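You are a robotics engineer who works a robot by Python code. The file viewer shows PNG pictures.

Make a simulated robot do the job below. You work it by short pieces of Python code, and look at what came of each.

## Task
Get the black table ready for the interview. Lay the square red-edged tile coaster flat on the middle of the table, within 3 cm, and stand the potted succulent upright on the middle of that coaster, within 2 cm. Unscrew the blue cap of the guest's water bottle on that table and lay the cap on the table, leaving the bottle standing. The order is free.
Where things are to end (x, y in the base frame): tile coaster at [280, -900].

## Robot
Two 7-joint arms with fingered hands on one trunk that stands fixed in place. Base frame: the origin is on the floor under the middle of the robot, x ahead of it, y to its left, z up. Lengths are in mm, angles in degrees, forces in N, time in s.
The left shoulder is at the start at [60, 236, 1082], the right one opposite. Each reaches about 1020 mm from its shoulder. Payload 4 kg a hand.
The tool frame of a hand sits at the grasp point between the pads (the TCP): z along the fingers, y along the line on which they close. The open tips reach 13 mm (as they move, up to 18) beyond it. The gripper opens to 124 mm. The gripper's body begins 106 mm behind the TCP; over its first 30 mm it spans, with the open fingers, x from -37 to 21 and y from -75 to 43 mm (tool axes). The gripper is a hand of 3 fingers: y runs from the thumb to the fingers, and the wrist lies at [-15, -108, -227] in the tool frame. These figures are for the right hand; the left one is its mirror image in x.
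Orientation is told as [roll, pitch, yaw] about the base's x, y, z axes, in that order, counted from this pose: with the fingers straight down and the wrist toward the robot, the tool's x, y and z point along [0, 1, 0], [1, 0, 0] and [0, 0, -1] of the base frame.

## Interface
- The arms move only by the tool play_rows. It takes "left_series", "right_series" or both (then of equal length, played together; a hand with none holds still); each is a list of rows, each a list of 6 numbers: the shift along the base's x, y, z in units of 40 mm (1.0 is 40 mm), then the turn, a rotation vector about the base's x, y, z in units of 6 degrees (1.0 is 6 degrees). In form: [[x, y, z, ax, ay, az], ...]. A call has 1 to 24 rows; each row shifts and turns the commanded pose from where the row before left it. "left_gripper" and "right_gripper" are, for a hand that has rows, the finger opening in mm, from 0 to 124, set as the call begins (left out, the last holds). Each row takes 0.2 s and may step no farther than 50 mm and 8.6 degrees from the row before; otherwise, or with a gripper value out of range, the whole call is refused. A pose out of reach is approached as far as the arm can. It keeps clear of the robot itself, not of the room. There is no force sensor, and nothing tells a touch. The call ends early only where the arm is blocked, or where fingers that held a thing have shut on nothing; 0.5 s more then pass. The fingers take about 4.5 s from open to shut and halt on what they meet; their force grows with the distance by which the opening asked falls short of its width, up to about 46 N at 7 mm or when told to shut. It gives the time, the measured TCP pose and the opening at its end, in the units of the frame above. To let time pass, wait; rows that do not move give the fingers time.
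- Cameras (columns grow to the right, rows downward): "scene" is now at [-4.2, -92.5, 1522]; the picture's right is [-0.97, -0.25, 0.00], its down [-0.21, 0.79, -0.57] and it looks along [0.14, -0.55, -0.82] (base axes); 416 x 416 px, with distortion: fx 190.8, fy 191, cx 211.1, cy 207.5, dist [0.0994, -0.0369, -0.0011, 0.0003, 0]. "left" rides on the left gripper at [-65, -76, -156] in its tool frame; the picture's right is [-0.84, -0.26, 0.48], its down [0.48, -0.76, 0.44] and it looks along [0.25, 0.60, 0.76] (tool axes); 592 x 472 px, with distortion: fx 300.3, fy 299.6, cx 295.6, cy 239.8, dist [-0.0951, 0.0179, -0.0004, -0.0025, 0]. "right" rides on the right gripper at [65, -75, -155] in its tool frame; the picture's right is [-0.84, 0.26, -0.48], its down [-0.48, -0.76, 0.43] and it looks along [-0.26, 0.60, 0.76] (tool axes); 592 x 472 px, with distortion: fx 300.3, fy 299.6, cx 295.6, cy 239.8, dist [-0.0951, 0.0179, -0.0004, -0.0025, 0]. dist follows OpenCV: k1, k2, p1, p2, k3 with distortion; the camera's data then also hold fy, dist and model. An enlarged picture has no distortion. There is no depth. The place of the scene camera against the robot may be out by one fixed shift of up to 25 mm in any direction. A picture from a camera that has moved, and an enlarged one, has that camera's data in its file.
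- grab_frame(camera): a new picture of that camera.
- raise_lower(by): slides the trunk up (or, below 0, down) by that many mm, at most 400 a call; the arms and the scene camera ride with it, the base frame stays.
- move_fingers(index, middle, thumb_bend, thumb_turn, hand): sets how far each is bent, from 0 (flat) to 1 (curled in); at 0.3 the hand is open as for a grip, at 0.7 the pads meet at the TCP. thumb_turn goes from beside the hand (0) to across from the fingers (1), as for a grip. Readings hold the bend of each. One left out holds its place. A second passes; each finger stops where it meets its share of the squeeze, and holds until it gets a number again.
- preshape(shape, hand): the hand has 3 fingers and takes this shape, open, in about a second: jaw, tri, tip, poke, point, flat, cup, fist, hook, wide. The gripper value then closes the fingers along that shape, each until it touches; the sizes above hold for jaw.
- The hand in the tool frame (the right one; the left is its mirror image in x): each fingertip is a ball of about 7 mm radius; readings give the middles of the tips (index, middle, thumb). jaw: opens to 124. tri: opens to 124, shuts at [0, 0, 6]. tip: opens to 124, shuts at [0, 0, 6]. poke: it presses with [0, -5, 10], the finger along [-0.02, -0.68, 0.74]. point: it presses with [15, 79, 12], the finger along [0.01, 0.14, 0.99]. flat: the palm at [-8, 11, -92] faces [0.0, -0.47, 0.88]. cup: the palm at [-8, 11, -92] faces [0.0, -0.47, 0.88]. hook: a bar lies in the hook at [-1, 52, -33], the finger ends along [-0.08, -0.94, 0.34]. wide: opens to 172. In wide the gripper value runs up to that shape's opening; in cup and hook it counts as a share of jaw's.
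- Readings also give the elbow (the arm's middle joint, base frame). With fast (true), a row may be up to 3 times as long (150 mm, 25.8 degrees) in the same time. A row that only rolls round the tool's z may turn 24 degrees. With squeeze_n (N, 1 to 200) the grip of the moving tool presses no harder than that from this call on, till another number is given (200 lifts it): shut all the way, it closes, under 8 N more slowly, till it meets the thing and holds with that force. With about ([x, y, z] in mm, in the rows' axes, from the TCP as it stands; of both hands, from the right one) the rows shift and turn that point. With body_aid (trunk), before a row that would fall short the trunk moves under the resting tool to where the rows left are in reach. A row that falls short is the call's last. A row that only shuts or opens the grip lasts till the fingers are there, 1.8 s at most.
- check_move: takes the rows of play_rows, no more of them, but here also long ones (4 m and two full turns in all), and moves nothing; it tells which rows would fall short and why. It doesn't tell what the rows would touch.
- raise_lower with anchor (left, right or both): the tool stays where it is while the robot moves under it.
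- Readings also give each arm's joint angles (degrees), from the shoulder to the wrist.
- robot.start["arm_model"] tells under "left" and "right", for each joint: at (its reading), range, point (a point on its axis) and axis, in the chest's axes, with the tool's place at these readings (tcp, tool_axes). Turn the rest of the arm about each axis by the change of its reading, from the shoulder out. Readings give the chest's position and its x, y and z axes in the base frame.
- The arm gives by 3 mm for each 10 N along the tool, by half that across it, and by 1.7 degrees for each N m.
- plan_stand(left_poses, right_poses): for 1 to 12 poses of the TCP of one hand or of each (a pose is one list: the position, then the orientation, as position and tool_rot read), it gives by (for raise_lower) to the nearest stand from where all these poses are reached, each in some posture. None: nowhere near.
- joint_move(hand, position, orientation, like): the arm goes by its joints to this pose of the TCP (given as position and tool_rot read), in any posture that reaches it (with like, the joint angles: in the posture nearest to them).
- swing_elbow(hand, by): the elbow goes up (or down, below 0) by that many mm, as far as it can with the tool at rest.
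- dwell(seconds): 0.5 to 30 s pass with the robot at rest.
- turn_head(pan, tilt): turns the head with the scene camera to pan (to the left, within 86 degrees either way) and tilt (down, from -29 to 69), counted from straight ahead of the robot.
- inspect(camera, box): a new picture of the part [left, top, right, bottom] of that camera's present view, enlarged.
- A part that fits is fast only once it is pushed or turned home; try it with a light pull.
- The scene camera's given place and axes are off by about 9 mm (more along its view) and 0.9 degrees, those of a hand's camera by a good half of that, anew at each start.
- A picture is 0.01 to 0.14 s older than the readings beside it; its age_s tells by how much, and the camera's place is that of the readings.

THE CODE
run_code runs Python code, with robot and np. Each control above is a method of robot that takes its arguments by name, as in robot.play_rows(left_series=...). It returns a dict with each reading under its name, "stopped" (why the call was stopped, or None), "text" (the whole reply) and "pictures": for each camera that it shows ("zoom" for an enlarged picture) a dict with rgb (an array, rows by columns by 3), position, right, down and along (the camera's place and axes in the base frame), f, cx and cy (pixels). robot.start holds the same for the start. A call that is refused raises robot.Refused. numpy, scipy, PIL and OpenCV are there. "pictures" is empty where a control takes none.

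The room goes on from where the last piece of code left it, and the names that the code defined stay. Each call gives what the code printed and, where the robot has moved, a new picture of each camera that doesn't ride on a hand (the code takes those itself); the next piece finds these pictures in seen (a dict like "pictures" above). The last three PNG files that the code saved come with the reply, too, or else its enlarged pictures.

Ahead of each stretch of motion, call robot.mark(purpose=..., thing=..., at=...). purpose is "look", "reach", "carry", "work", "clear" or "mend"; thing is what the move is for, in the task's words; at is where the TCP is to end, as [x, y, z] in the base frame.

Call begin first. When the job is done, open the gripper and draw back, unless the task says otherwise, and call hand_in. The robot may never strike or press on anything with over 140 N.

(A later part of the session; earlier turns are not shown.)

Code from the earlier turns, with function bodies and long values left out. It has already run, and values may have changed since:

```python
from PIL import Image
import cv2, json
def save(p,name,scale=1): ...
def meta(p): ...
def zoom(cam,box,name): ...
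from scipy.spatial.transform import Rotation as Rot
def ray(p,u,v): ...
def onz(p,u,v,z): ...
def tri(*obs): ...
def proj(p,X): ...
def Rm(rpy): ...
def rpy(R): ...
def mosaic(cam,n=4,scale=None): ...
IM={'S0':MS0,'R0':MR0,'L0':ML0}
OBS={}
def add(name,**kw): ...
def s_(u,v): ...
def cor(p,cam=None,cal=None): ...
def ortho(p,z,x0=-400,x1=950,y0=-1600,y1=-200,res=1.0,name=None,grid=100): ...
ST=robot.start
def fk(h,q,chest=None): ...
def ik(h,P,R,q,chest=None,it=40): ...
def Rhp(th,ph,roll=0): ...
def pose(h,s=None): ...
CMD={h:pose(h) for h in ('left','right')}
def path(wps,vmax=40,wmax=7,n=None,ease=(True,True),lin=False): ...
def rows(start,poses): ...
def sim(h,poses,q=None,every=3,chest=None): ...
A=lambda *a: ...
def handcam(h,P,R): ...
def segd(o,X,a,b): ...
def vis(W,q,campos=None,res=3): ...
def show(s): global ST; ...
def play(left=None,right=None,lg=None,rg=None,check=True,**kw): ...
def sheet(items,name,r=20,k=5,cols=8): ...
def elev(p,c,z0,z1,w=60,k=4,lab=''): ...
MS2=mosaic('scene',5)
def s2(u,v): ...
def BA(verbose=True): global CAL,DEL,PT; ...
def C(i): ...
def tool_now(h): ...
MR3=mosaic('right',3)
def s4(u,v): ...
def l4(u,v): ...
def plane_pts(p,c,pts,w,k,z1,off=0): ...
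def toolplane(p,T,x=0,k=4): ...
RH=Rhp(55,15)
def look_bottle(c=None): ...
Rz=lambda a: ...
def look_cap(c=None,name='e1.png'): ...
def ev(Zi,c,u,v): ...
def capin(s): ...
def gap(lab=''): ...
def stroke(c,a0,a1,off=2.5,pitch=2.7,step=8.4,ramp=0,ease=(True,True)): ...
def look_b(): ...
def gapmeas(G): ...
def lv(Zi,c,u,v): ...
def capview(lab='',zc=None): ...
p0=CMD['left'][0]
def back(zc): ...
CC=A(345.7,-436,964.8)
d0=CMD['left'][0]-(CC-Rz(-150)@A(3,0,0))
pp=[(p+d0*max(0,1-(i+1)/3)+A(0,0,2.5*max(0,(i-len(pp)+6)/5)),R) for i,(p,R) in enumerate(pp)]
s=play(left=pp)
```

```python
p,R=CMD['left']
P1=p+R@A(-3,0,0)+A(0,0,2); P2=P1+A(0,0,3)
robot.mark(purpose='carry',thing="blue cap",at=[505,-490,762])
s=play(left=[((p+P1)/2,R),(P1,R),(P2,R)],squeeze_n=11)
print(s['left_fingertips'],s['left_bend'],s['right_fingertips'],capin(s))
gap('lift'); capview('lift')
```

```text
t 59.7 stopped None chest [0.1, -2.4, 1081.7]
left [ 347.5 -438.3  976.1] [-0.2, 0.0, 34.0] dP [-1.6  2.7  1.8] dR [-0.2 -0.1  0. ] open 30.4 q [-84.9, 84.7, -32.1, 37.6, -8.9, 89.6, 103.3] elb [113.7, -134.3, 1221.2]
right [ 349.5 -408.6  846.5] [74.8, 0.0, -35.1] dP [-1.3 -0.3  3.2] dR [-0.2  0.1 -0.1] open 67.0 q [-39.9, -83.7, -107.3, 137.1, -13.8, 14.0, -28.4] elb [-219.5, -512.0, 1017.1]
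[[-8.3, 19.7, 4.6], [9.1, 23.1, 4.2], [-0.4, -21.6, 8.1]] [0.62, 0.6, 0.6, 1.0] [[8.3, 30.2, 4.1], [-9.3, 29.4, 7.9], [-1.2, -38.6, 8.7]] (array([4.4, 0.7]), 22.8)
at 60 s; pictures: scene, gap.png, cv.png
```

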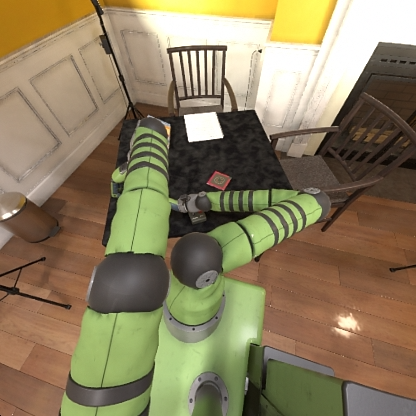

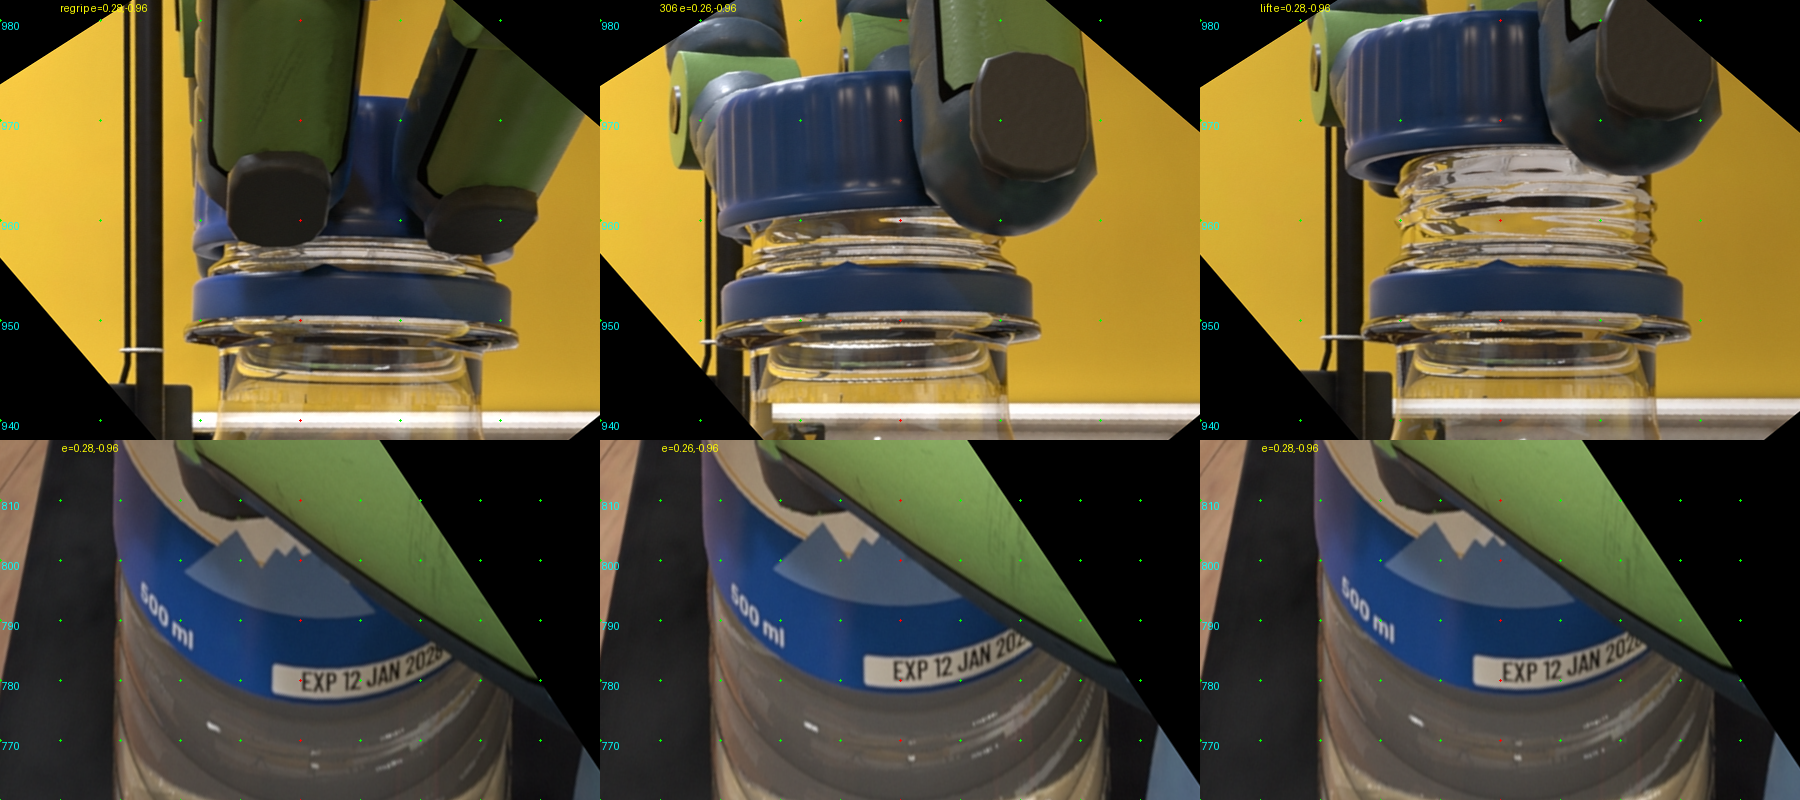

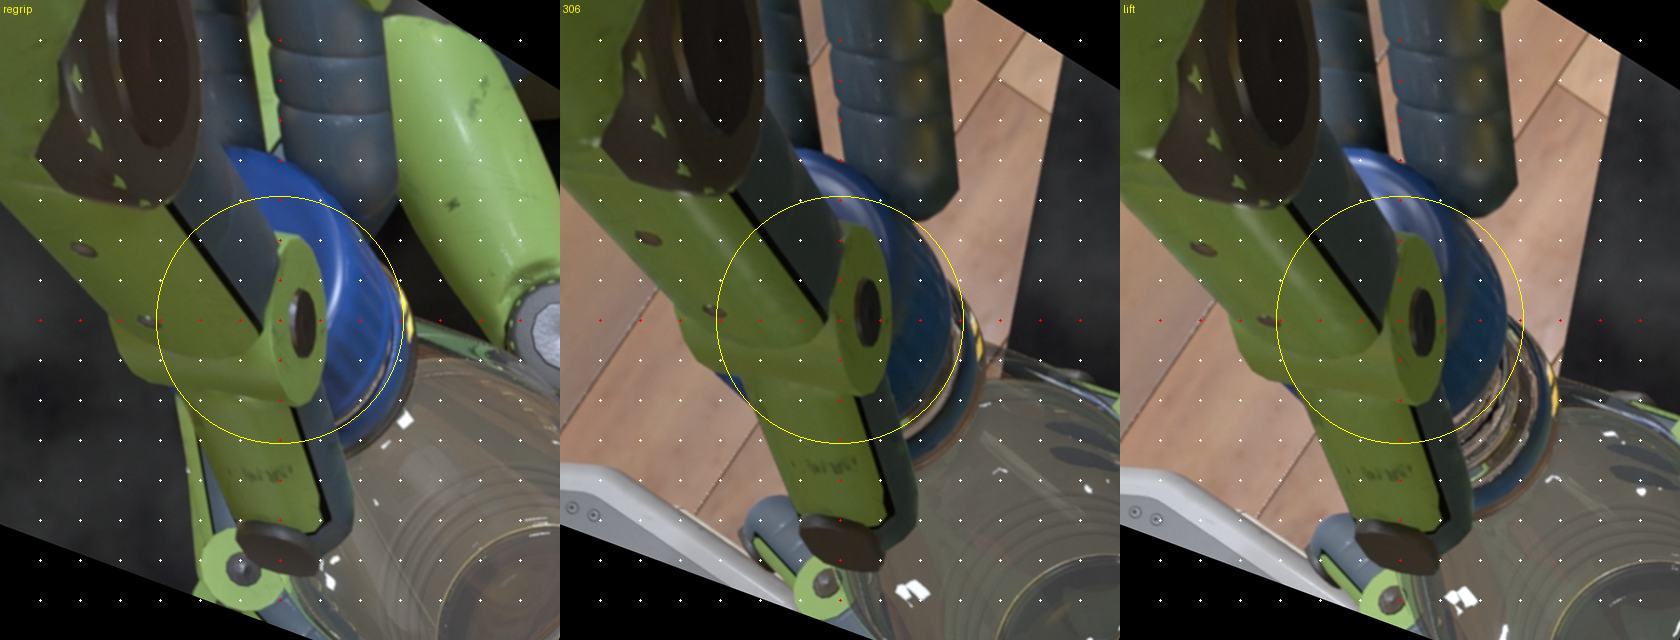

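```python
p,R=CMD['left']
CAPXY=A(335,-490)
pl=path([CMD['left'],(p+A(0,0,18),Rz(30)),(A(345,-425,1015),Rz(-10)),(A(342,-425,1015),Rz(-60))],vmax=14,wmax=8.4,n=14,ease=(True,False))
pl+=path([pl[-1],(A(340,-450,930),Rz(-65)),(A(*CAPXY,830),Rz(-65)),(A(*CAPXY,785),Rz(-65))],vmax=22,n=14)
RB=Rhp(-3,15); pr0,_=CMD['right']
offb=RH.T@(A(343,-435,pr0[2])-pr0)
PB=A(418.2,-912,pr0[2])-RB@offb; print(offb,PB)
pr=[CMD['right']]*4+path([CMD['right'],(pr0+A(0,-4,16),RH),(A(362,-500,868),Rhp(44,15)),(A(425,-840,868),Rhp(2,15)),(PB+A(0,0,16),RB),(PB+A(0,0,5),RB)],vmax=25,wmax=5,n=24)
for i in range(0,28,2):
    bt=pr[i][0]+pr[i][1]@offb; cam=pl[i][0]+pl[i][1]@A(-65,-76,-156)
    print(i,'neck',(bt+A(0,0,124)).round(),'L',pl[i][0].round(),'Lcam',cam.round())
robot.mark(purpose='carry',thing="blue cap",at=[335,-490,762])
s=play(left=pl[:4])
robot.mark(purpose='carry',thing="guest's water bottle",at=PB.tolist())
if s and not s['stopped']: s=play(left=pl[4:],right=pr[4:])
print(s['left_fingertips'],s['left_bend'],s['right_fingertips'],capin(s))
MR6=mosaic('right',3); ML6=mosaic('left',3); MS6=mosaic('scene',5); IM.update(R6=MR6,L6=ML6,S6=MS6); ST6=ST
save(ML6,'ml6.png')
Image.fromarray(np.hstack([elev(cor(m),PT['cap'],700,990,w=50,k=3) for m in (MR3,MR6,MS2,MS6)])).save('e1.png')
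Image.fromarray(MS6['rgb'][400:1300,450:1600]).save('ms6c.png')
```

```text
[ -6.8   8.9 -25.4] [ 445.  -904.4  843.3]
0 neck [ 343. -435.  967.] L [ 349. -441.  979.] Lcam [ 321. -537. 1135.]
2 neck [ 343. -435.  967.] L [ 349. -440.  997.] Lcam [ 307. -531. 1153.]
4 neck [ 343. -436.  976.] L [ 347. -433. 1009.] Lcam [ 283. -509. 1165.]
6 neck [ 344. -469.  990.] L [ 345. -425. 1015.] Lcam [ 263. -482. 1171.]
8 neck [ 348. -516.  992.] L [ 344. -425. 1015.] Lcam [ 250. -458. 1171.]
10 neck [ 353. -562.  992.] L [ 343. -425. 1015.] Lcam [ 243. -431. 1171.]
12 neck [ 358. -608.  992.] L [ 342. -425. 1015.] Lcam [ 244. -405. 1171.]
14 neck [ 364. -654.  992.] L [ 342. -427. 1008.] Lcam [ 248. -393. 1164.]
16 neck [ 370. -700.  992.] L [ 341. -436.  975.] Lcam [ 248. -399. 1131.]
18 neck [ 378. -745.  992.] L [ 340. -448.  937.] Lcam [ 249. -407. 1093.]
20 neck [ 386. -790.  992.] L [ 338. -463.  900.] Lcam [ 247. -422. 1056.]
22 neck [ 395. -834.  992.] L [ 336. -482.  865.] Lcam [ 245. -440. 1021.]
24 neck [ 407. -879.  991.] L [ 335. -490.  826.] Lcam [ 244. -449.  982.]
26 neck [ 418. -912.  981.] L [ 335. -490.  792.] Lcam [ 244. -449.  948.]
t 61.7 stopped None chest [0.1, -2.4, 1081.7]
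left [ 347.4 -435.5 1004.5] [0.0, -0.1, 17.4] dP [-0.9  1.6  1.2] dR [ 0.  -0.1  0.2] open 30.9 q [-88.2, 75.4, -30.8, 52.5, -13.0, 74.5, 90.8] elb [92.7, -110.3, 1278.3]
right [ 349.7 -408.3  846.5] [74.9, -0.1, -35.1] dP [-1.1 -0.   3.2] dR [-0.1 -0.  -0.1] open 67.1 q [-39.9, -83.9, -107.3, 137.1, -13.8, 14.0, -28.5] elb [-221.3, -515.3, 1014.2]
t 68.6 stopped None chest [1.0, -4.0, 1083.0]
left [ 333.5 -488.5  786.3] [-0.2, 0.2, -64.8] dP [-1.5  1.5  1.3] dR [0.1 0.3 0.2] open 30.3 q [-69.1, 79.4, -4.1, 72.9, -26.7, 10.2, 27.1] elb [204.2, -102.7, 1241.9]
right [ 443.2 -905.2  850.3] [75.0, 0.0, -93.0] dP [-1.8 -0.8  2. ] dR [ 0. -0.  0.] open 67.2 q [-68.2, -66.0, -116.0, 89.6, 136.9, 26.4, -133.0] elb [-42.7, -619.1, 1098.7]
[[-7.5, 19.5, 4.8], [9.1, 23.1, 4.2], [-0.1, -22.3, 8.2]] [0.62, 0.6, 0.6, 1.0] [[8.3, 30.2, 4.1], [-9.3, 29.4, 7.9], [-0.9, -39.2, 8.8]] (array([5.4, 0.2]), 23.2)
at 69 s; pictures: scene, ml6.png, e1.png, ms6c.png
```

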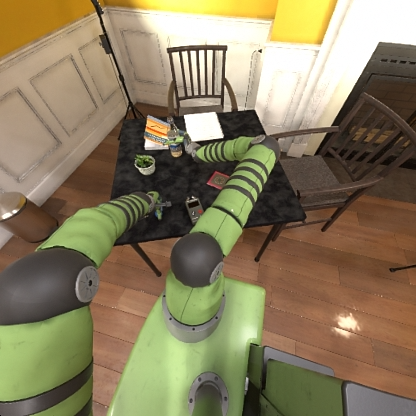

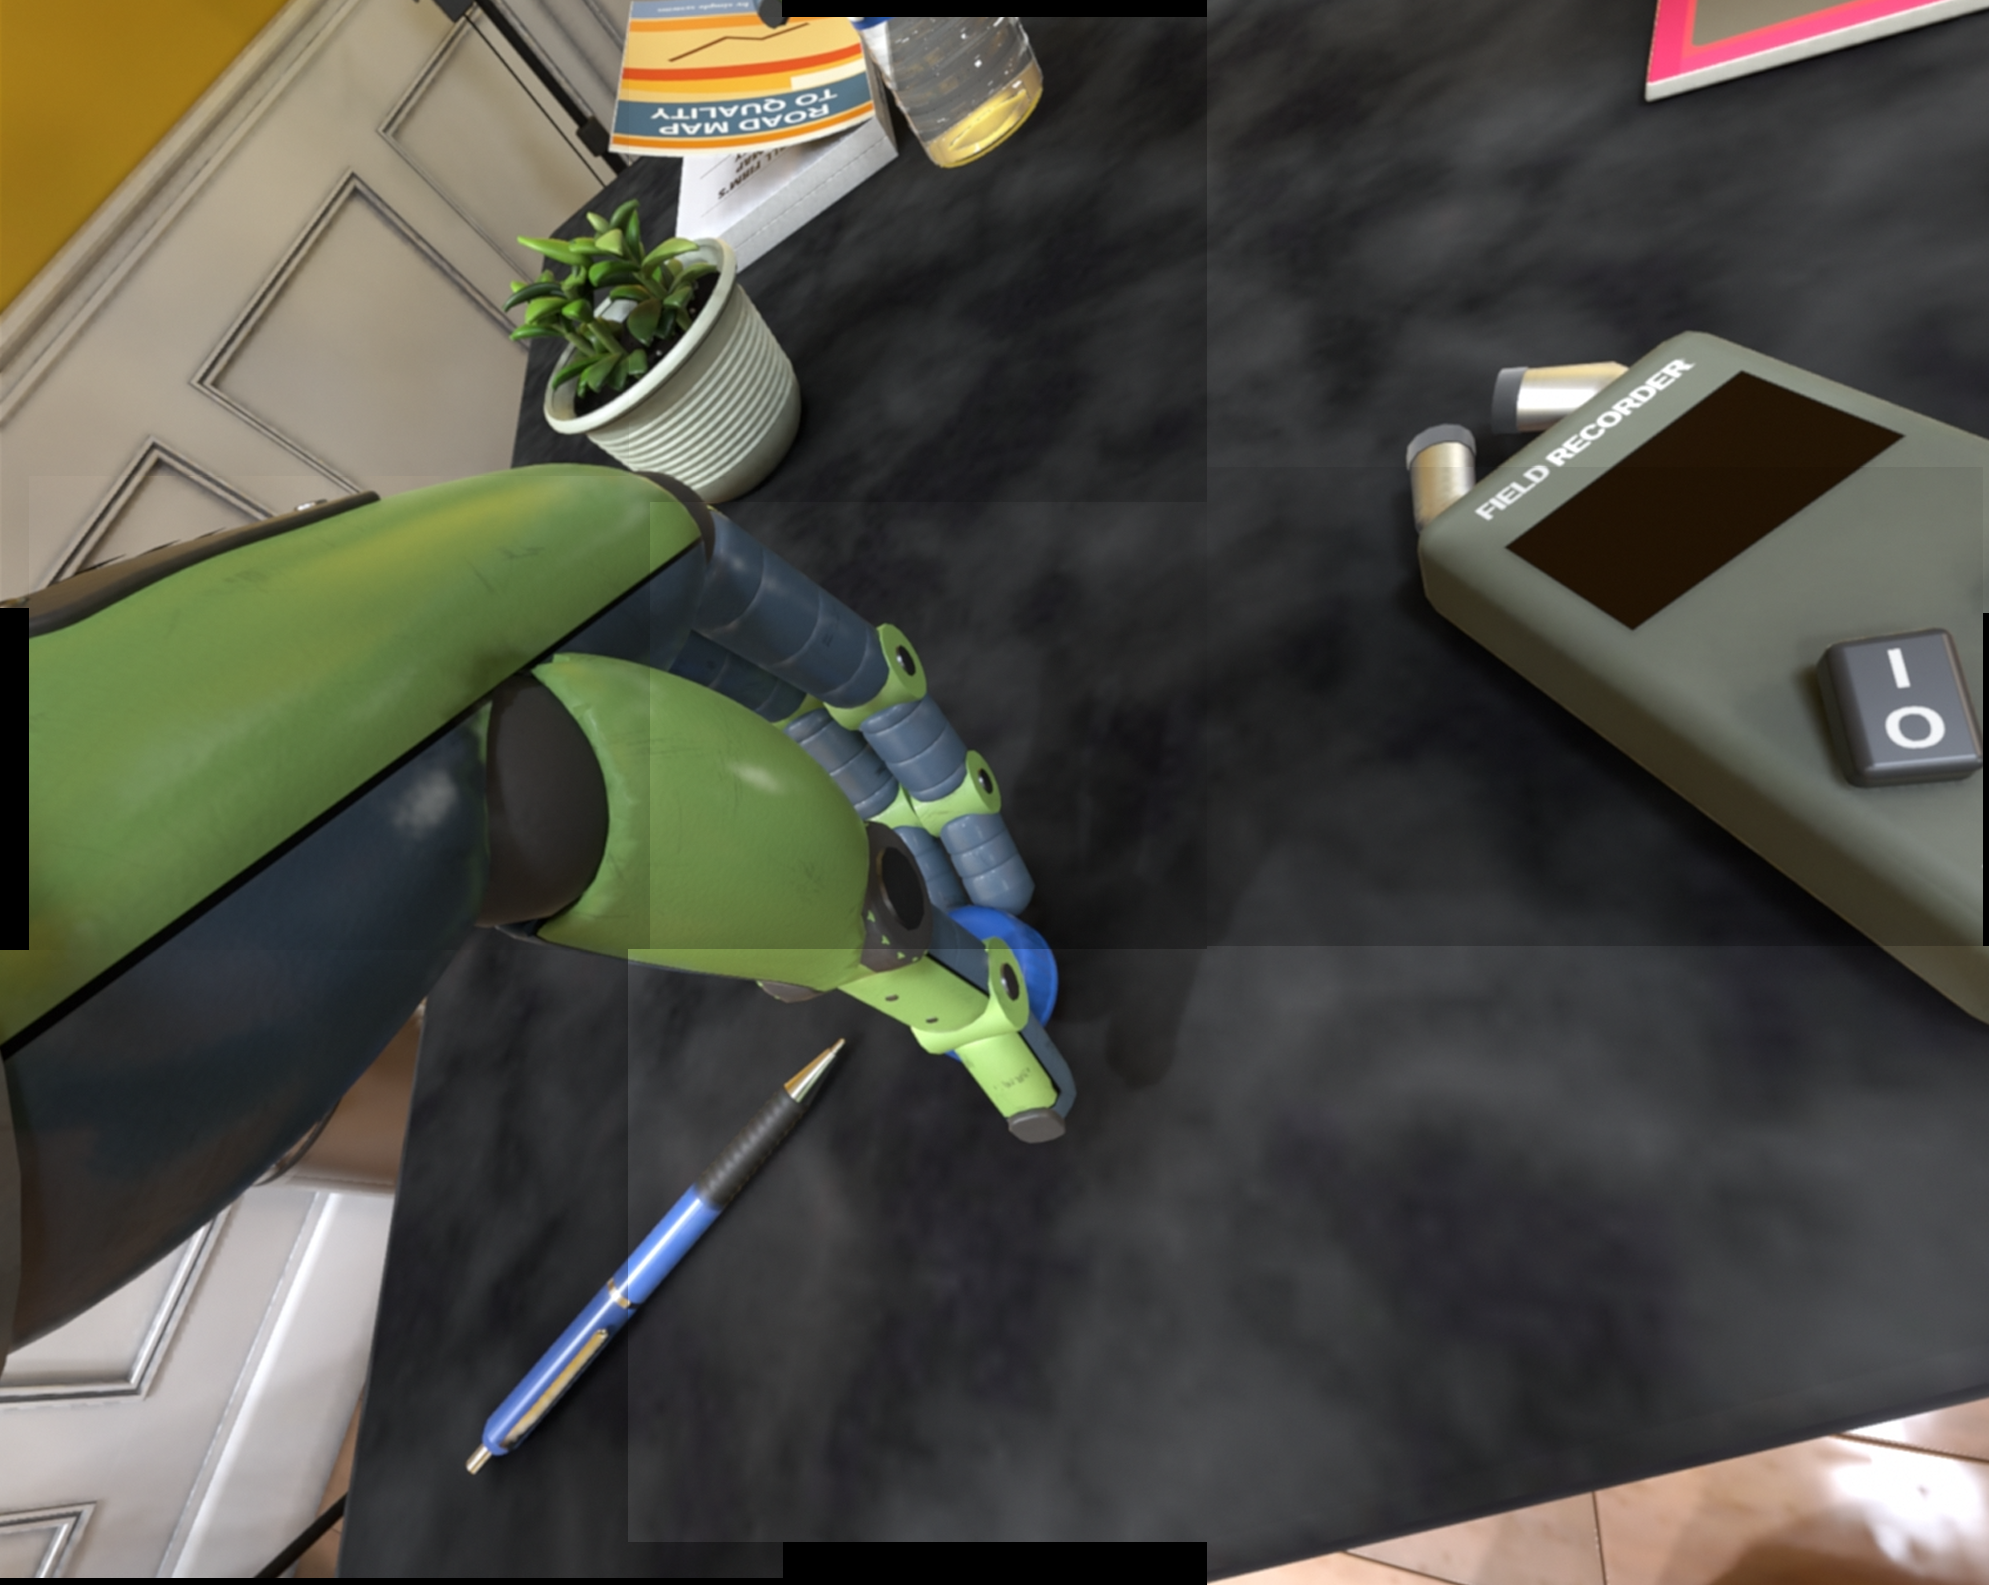

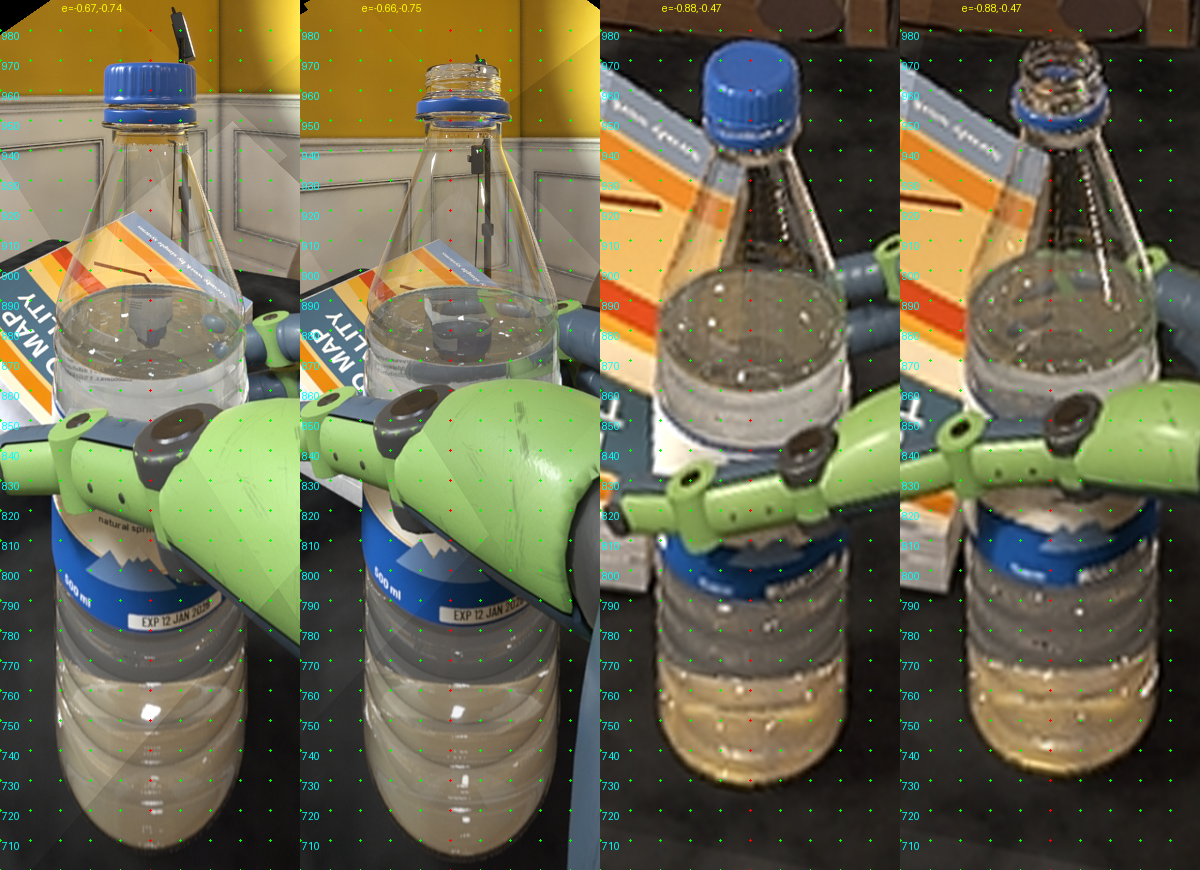

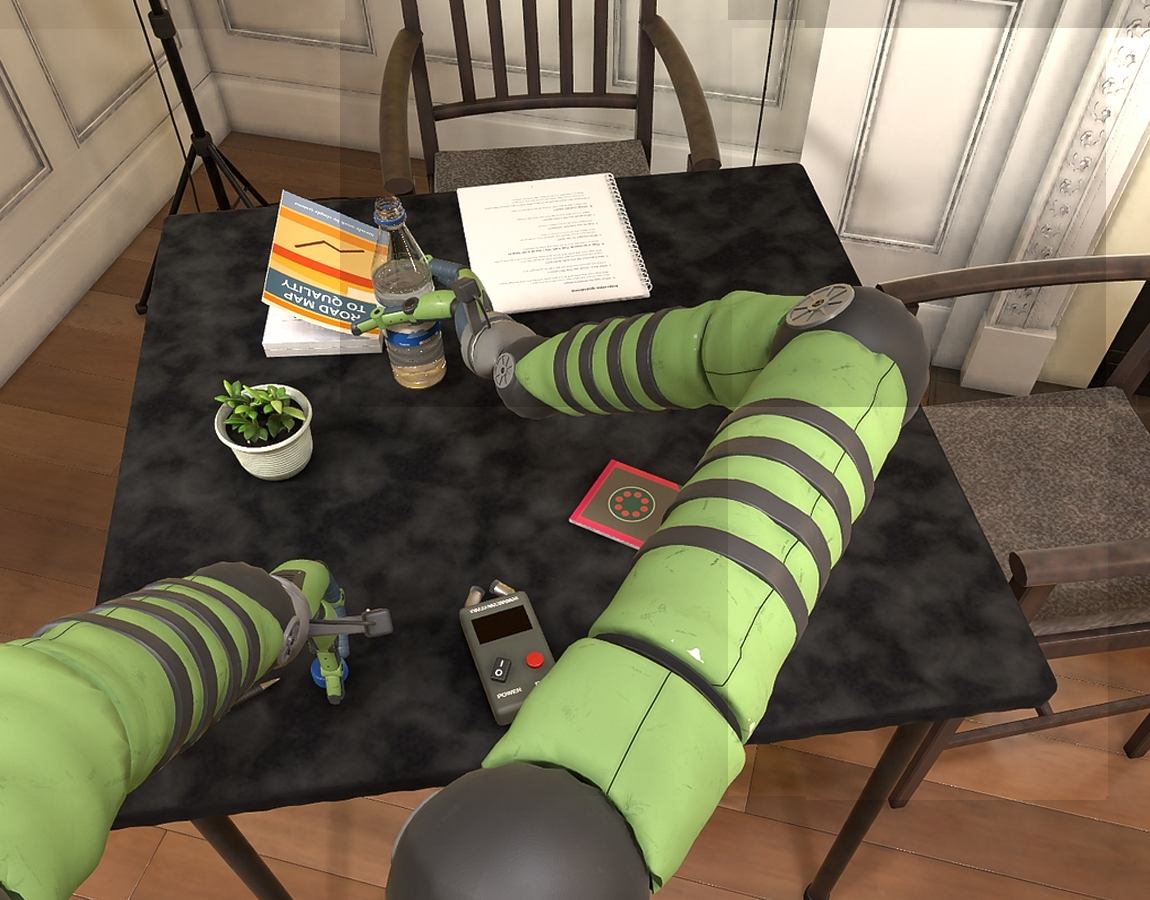

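```python
add('pentop',L6=(470,1470),L4=(1392,1571)); add('pentip',L6=(843,1041),L4=(1173,1229)); add('cov1',L6=(609,151),L4=(398,1356),S6=s2(262,300)); add('cov2',L4=(205,1353),S6=s2(283,190))
add('zz1',L6=(670,59),L4=(320,1316)); add('zz2',L6=(723,37),L4=(329,1274)); add('zz3',L6=(761,39),L4=(360,1247)); add('zz4',L6=(806,24),L4=(375,1208)); add('lab',L6=(791,76))
add('blk1',L4=(483,1385)); add('blk0',L4=(511,1384)); add('co1',L6=(1646,84),S6=s2(570,519))
for n,a_,b_ in (('d1',(1506,547),(473,619)),('d2',(1742,371),(523,605)),('d3',(1905,436),(532,628)),('d4',(1633,630),(481,642))): add(n,L6=a_,S6=s2(*b_),S2=s2(*b_))
add('pad3',S6=s2(651,295))
BA()
sheet([(n+' '+i,IM[i],uv) for n in OBS if n[0] not in 'ft' for i,uv in OBS[n].items() if i in('L4','L6','S6') or n[:2]=='co' and n[2]!='v'],'sh.png')
def sweep(i,j,x0,x1,y0,y1,zs=np.arange(730,770,1.)):
    sc=[]
    for z in zs:
        ab=[]
        for m in (i,j):
            g=np.asarray(ortho(C(m),z,x0,x1,y0,y1,res=1.0,grid=0)).astype(np.float32).mean(2); g=np.log(g+10); g=cv2.GaussianBlur(g,(0,0),1.5)-cv2.GaussianBlur(g,(0,0),7); g=g[6:-6,6:-6]; ab.append((g-g.mean())/g.std())
        sc.append((ab[0]*ab[1]).mean())
    print(i,j,(x0,y0),'z',zs[np.argmax(sc)],'ncc %.2f'%max(sc))
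sweep('L6','R0',300,440,-680,-600); sweep('L6','S2',290,400,-800,-620); sweep('L4','R0',440,580,-660,-500); sweep('L4','S2',440,580,-660,-500); sweep('R1','L6',220,330,-820,-740); sweep('R1','S2',200,330,-820,-740); sweep('R0','R1',330,440,-790,-745);sweep('L6','S2',290,380,-470,-400)
```

```text
scene [6.18, 0.24, 8.58, -0.89, -0.16, -0.11]
right [7.66, 7.47, -1.44, -0.03, 0.28, -0.04]
left [3.67, 5.06, -2.2, 0.15, -0.01, -0.02]
L0 [0.26, -0.07, -0.0, 0.0, 0.08, -0.03]
L4 [-0.11, -0.12, -0.35, -0.0, -0.01, 0.0]
L6 [0.23, 0.26, -0.19, 0.01, -0.06, 0.02]
R0 [0.32, -0.04, -0.91, -0.07, 0.04, 0.09]
R1 [-0.57, 0.23, -0.54, 0.04, 0.08, -0.06]
R2 [0.37, 1.25, 1.03, -0.03, -0.11, -0.02]
S0 [0.18, -0.17, 0.04, -0.02, -0.01, 0.02]
S2 [0.03, 0.01, 0.04, 0.01, 0.01, -0.02]
S6 [-0.2, 0.15, -0.05, 0.0, -0.0, -0.0]
t1 [981.9 -46.5   7.7] {'R0': 1.3, 'L0': 0.8, 'S0': 0.6}
t2 [1371.9 -287.1   23. ] {'R0': 1.2, 'L0': 0.6, 'S0': 1.4}
pentop [ 483.4 -371.9  755.2] {'R0': 0.2, 'S0': 2.2, 'S2': 0.4, 'L6': 0.2, 'L4': 0.7}
pentip [ 391.8 -480.8  754.8] {'R0': 1.0, 'S0': 0.7, 'S2': 0.3, 'L6': 0.8, 'L4': 1.3}
cov1 [ 590.2 -902.2  830. ] {'R0': 1.8, 'S0': 0.5, 'R1': 1.3, 'R2': 0.8, 'S2': 0.1, 'L6': 1.7, 'L4': 3.3, 'S6': 0.7}
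blk1 [ 606.2 -897.5  770.9] {'R0': 1.7, 'S0': 1.0, 'R1': 0.2, 'R2': 1.0, 'L4': 1.3}
blk0 [ 606.3 -898.   750.9] {'R0': 0.7, 'S0': 1.1, 'R1': 0.8, 'R2': 0.5, 'L4': 1.9}
cap [ 419.2 -912.4  966.3] {'R0': 3.8, 'S0': 0.7, 'R1': 1.8, 'R2': 0.6}
cov2 [  655.9 -1102.8   837.3] {'R1': 1.5, 'S0': 0.4, 'R2': 0.4, 'S2': 0.3, 'L4': 0.7, 'S6': 0.5}
pad1 [  500.9 -1286.6   756.3] {'R1': 0.4, 'S0': 0.1, 'R2': 0.3, 'S2': 1.0}
pad2 [  382.3 -1036.    753.3] {'R1': 0.1, 'S0': 0.1}
zz1 [  605.9 -1020.3   820.2] {'R1': 0.6, 'R0': 0.8, 'S0': 0.8, 'R2': 0.8, 'L6': 1.4, 'L4': 0.6}
zz2 [  589.8 -1058.4   805.4] {'R1': 0.9, 'R0': 1.5, 'S0': 1.5, 'R2': 1.6, 'L6': 1.2, 'L4': 2.3}
zz3 [  570.3 -1059.6   794.4] {'R1': 0.6, 'R0': 1.1, 'S0': 0.2, 'L6': 0.4, 'L4': 3.1}
zz4 [  550.7 -1082.3   782.8] {'R1': 0.7, 'R0': 0.4, 'S0': 0.2, 'L6': 1.2, 'L4': 0.1}
lab [  538.1 -1005.4   786.5] {'R1': 0.6, 'R0': 0.7, 'L6': 0.6}
pad3 [  185.6 -1136.1   748.9] {'R2': 0.4, 'S2': 0.9, 'S6': 0.9}
ch1 [  827.5 -1872.1   897.6] {'R2': 0.1, 'R1': 0.1}
ch2 [  834.3 -1884.2   868.1] {'R2': 0.8, 'R1': 0.9}
wp1 [ 1668.9 -2568.    768.6] {'R2': 1.2, 'R1': 0.9}
wp2 [ 1212.2 -2517.8   779.8] {'R2': 0.9, 'R1': 0.8}
co1 [ 183.2 -739.8  755. ] {'R1': 0.9, 'S2': 0.6, 'L6': 0.5, 'S6': 1.0}
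co2 [ 160.2 -835.   753.9] {'R1': 0.0, 'S2': 0.0}
d1 [ 232.4 -576.6  776.4] {'L6': 0.1, 'S6': 0.3, 'S2': 0.4}
d2 [ 190.9 -603.1  779.7] {'L6': 0.2, 'S6': 0.6, 'S2': 0.5}
d3 [ 174.4 -578.5  780.6] {'L6': 0.0, 'S6': 0.1, 'S2': 0.2}
d4 [ 215.5 -550.5  778.9] {'L6': 0.5, 'S6': 1.8, 'S2': 1.7}
{('K0', 'R0'): [-0.4, -0.5], ('K1', 'R0'): [-0.3, -0.3], ('K2', 'R0'): [3.0, -3.8], ('K3', 'L0'): [-0.4, 0.1], ('K4', 'L0'): [0.9, 0.8], ('K5', 'L0'): [-4.1, -3.8], ('K6', 'S0'): [-0.7, 0.3], ('K7', 'S0'): [-1.7, 1.1], ('K8', 'S0'): [1.0, -0.7]}
L6 R0 (300, -680) z 751.0 ncc 0.23
L6 S2 (290, -800) z 751.0 ncc 0.79
L4 R0 (440, -660) z 731.0 ncc 0.03
L4 S2 (440, -660) z 752.0 ncc 0.24
R1 L6 (220, -820) z 749.0 ncc 0.79
R1 S2 (200, -820) z 749.0 ncc 0.96
R0 R1 (330, -790) z 751.0 ncc 0.32
L6 S2 (290, -470) z 748.0 ncc 0.64
at 69 s; pictures: sh.png
```

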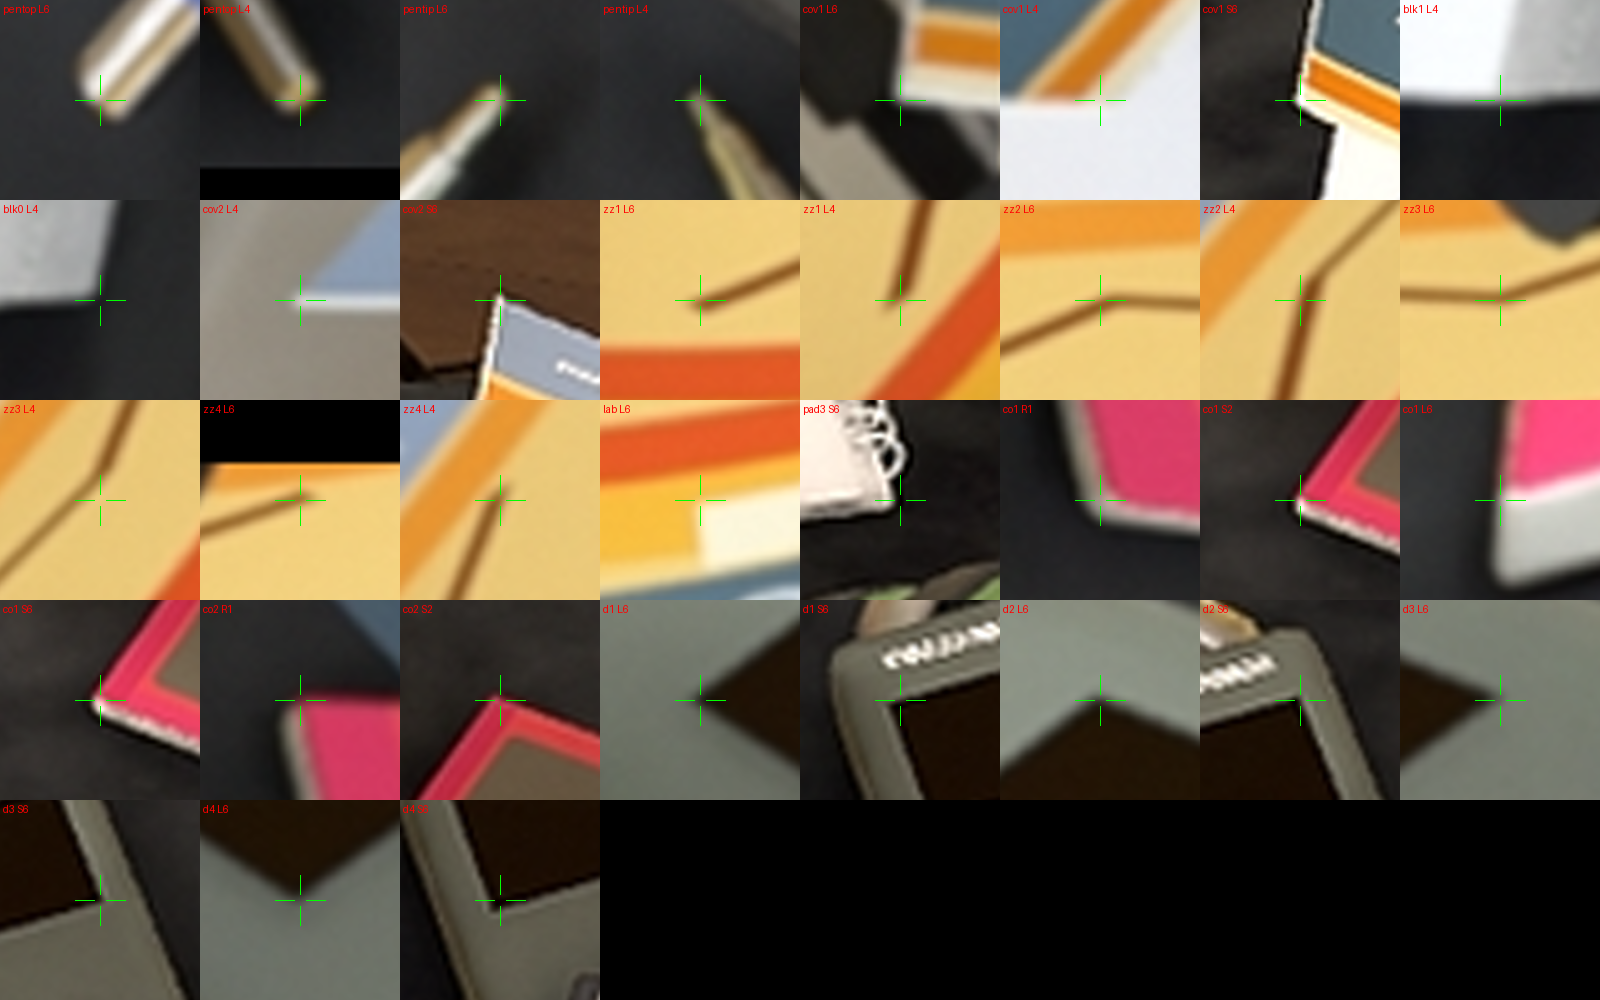

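```python
Rx=lambda a: Rot.from_euler('x',a,degrees=True).as_matrix()
Ry=lambda a: Rot.from_euler('y',a,degrees=True).as_matrix()
PC=A(*CAPXY,762.8); PB2=PB+A(2,2,0.8)
robot.mark(purpose='carry',thing="blue cap",at=PC.tolist())
s=play(left=path([CMD['left'],(PC,Rz(-65)@Rx(4))],n=5),right=path([CMD['right'],(PB2,RB)],n=5))
print(s['left_fingertips'],s['right_fingertips'],tool_now('left')[0],tool_now('right')[0])
b=robot.inspect(camera='scene',box=[140,105,205,170])['pictures']['zoom'];a2=robot.inspect(camera='right',box=[60,60,500,460])['pictures']['zoom']
Image.fromarray(np.hstack([elev(cor(m,cm),PT['cap'],700,990,w=50,k=3) for m,cm in ((MR3,'right'),(MR6,'right'),(a2,'right'),(MS2,'scene'),(b,'scene'))])).save('e1.png')
zl=zoom('left',[240,200,420,360],'z1.png'); zs=zoom('scene',[135,190,195,240],'z2.png')
X=PT['co1']; o,d=ray(C('L6'),1646,101); t=np.linalg.norm((X-o)[:2])/np.linalg.norm(d[:2]); o2,d2=ray(C('L6'),1647,82.5); t2=np.linalg.norm((X-o)[:2])/np.linalg.norm(d2[:2]); print('coaster',(o+d*t)[2],(o2+d2*t2)[2])
```

```text
t 70.0 stopped None chest [1.0, -3.9, 1083.0]
left [ 333.8 -487.3  763.4] [-0.1, 4.0, -64.9] dP [-1.2  2.7  0.6] dR [-0.   0.1  0.1] open 30.3 q [-66.8, 83.0, -0.9, 67.5, -26.8, 16.1, 24.4] elb [215.8, -106.5, 1218.7]
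right [ 446.3 -903.7  845.9] [75.0, -0.1, -93.0] dP [-0.7 -1.3  1.8] dR [-0.1  0.   0. ] open 67.2 q [-68.5, -66.3, -116.4, 89.6, 136.9, 26.9, -133.3] elb [-42.8, -619.3, 1093.9]
[[-7.5, 19.5, 4.8], [9.1, 23.1, 4.2], [-0.1, -22.3, 8.2]] [[8.3, 30.2, 4.1], [-9.3, 29.4, 7.9], [-0.9, -39.2, 8.8]] [ 335.4 -489.7  762.8] [ 446.2 -902.9  846.8]
coaster 750.5710622485481 755.4529200123346
at 70 s; pictures: scene, e1.png, z1.png, z2.png
```

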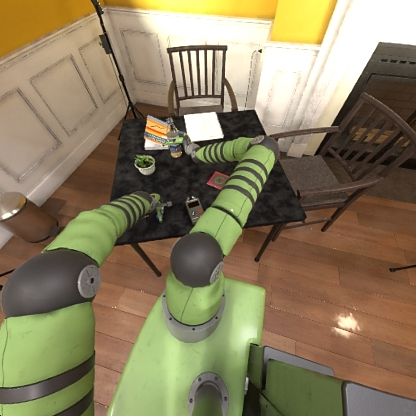

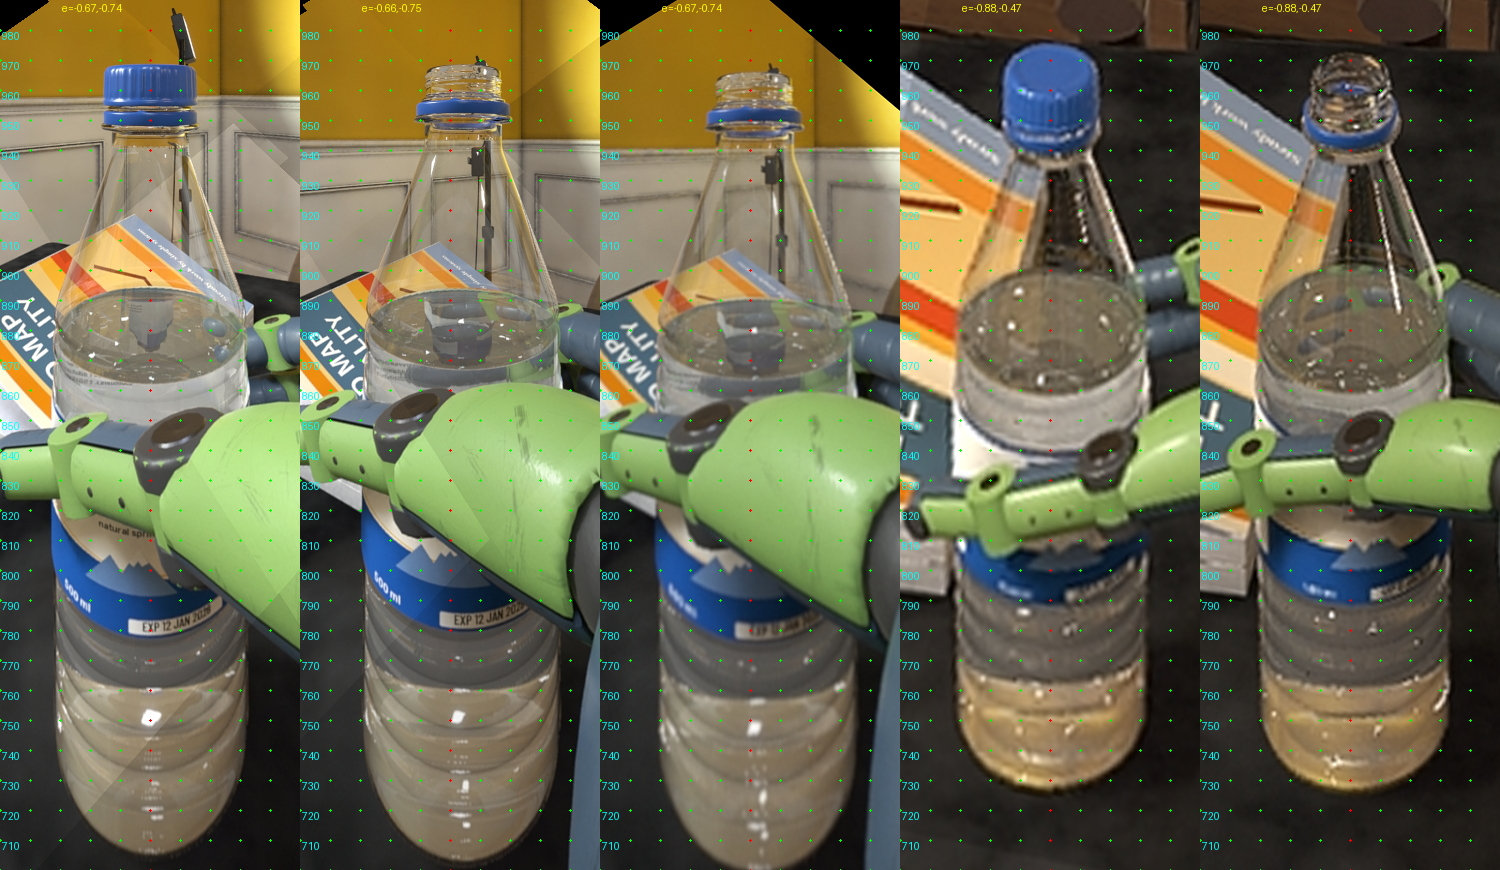

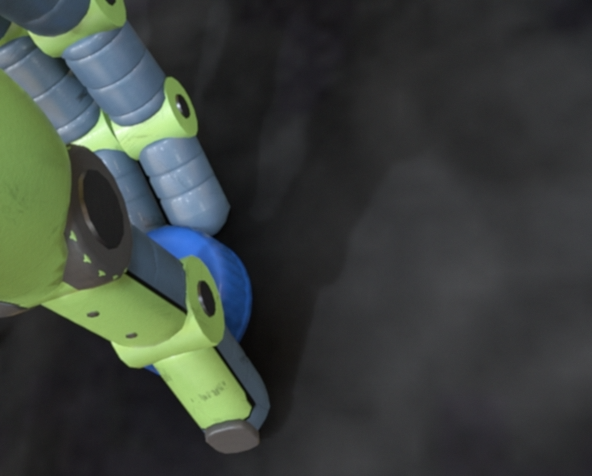

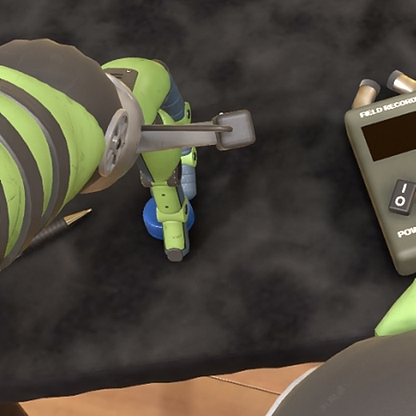

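```python
ortho(C('S2'),755.3,x0=40,x1=210,y0=-860,y1=-690,res=0.2,name='o1.png',grid=20)
Image.fromarray(np.hstack([elev(C(i),(523,-751),730,880,w=65,k=4,lab=i) for i in ('R4','L6','L4')])).save('e1.png')
CO=A(124,-776,790); RC=Rhp(-13.6,90)
p0,_=CMD['right']
pr=path([CMD['right'],(p0-80*RB[:,2],Rhp(-4,20)),(A(230,-830,860),Rhp(-10,60)),(CO+A(10,-5,25),Rhp(-13.6,87)),(CO,RC)],vmax=28,wmax=7)
print(len(pr)); q=sim('right',pr,every=2)
print(robot.check_move(right_series=rows(CMD['right'],pr+[(A(124,-776,762),RC),(A(200,-840,762),RC),(A(280,-900,762),RC)]))['text'])
```

```text
16
0 [ 438. -902.  847.] q [ -68.  -66. -117.   90.  137.   27. -133.] err 0.0 elb [ -48. -623. 1097.] wr [ 222. -783.  894.]
2 [ 393. -900.  862.] q [ -62.  -62. -116.   95.  138.   26. -133.] err 0.0 elb [ -77. -611. 1132.] wr [ 181. -779.  919.]
4 [ 341. -892.  865.] q [ -59.  -52. -121.  101.  145.   24. -136.] err 0.0 elb [ -81. -594. 1200.] wr [ 144. -767.  958.]
6 [ 293. -868.  863.] q [ -60.  -37. -130.  109.  157.   23. -141.] err 0.0 elb [ -44. -567. 1286.] wr [ 128. -740. 1003.]
8 [ 246. -839.  861.] q [ -71.  -24. -147.  115.  164.   21. -143.] err 11.9 elb [  18. -533. 1350.] wr [ 129. -710. 1040.]
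10 [ 199. -814.  854.] q [ -78.  -16. -147.  123.  164.   20. -160.] err 187.5 elb [  52. -499. 1387.] wr [ 184. -659. 1076.]
12 [ 153. -791.  832.] q [ -83.  -11. -147.  131.  164.   24. -172.] err 312.6 elb [  66. -475. 1406.] wr [ 205. -599. 1082.]
14 [ 127. -777.  799.] q [ -92.   -5. -147.  143.  164.   28. -172.] err 453.8 elb [  83. -433. 1432.] wr [ 229. -508. 1097.]
15 [ 124. -776.  790.] q [ -79.  -12. -147.  141.  164.   27. -172.] err 436.0 elb [  59. -477. 1404.] wr [ 171. -551. 1056.]
right hand would fall short: row 10, 11, 12, 13, 14, 15, 16, 17, 18, 19 (row 10: joint 3, 5 at its end (1 is at the shoulder); short by 22.0 mm and 6.0 degrees; another posture of the arm reaches the last pose; with body_aid the robot looks for a place from which the rows are in reach)
right fingertips at the last pose, as now bent (base frame): [[279.0, -931.0, 759.0], [263.0, -927.0, 757.0], [287.0, -862.0, 755.0]]
at 70 s; pictures: scene, o1.png, e1.png
```

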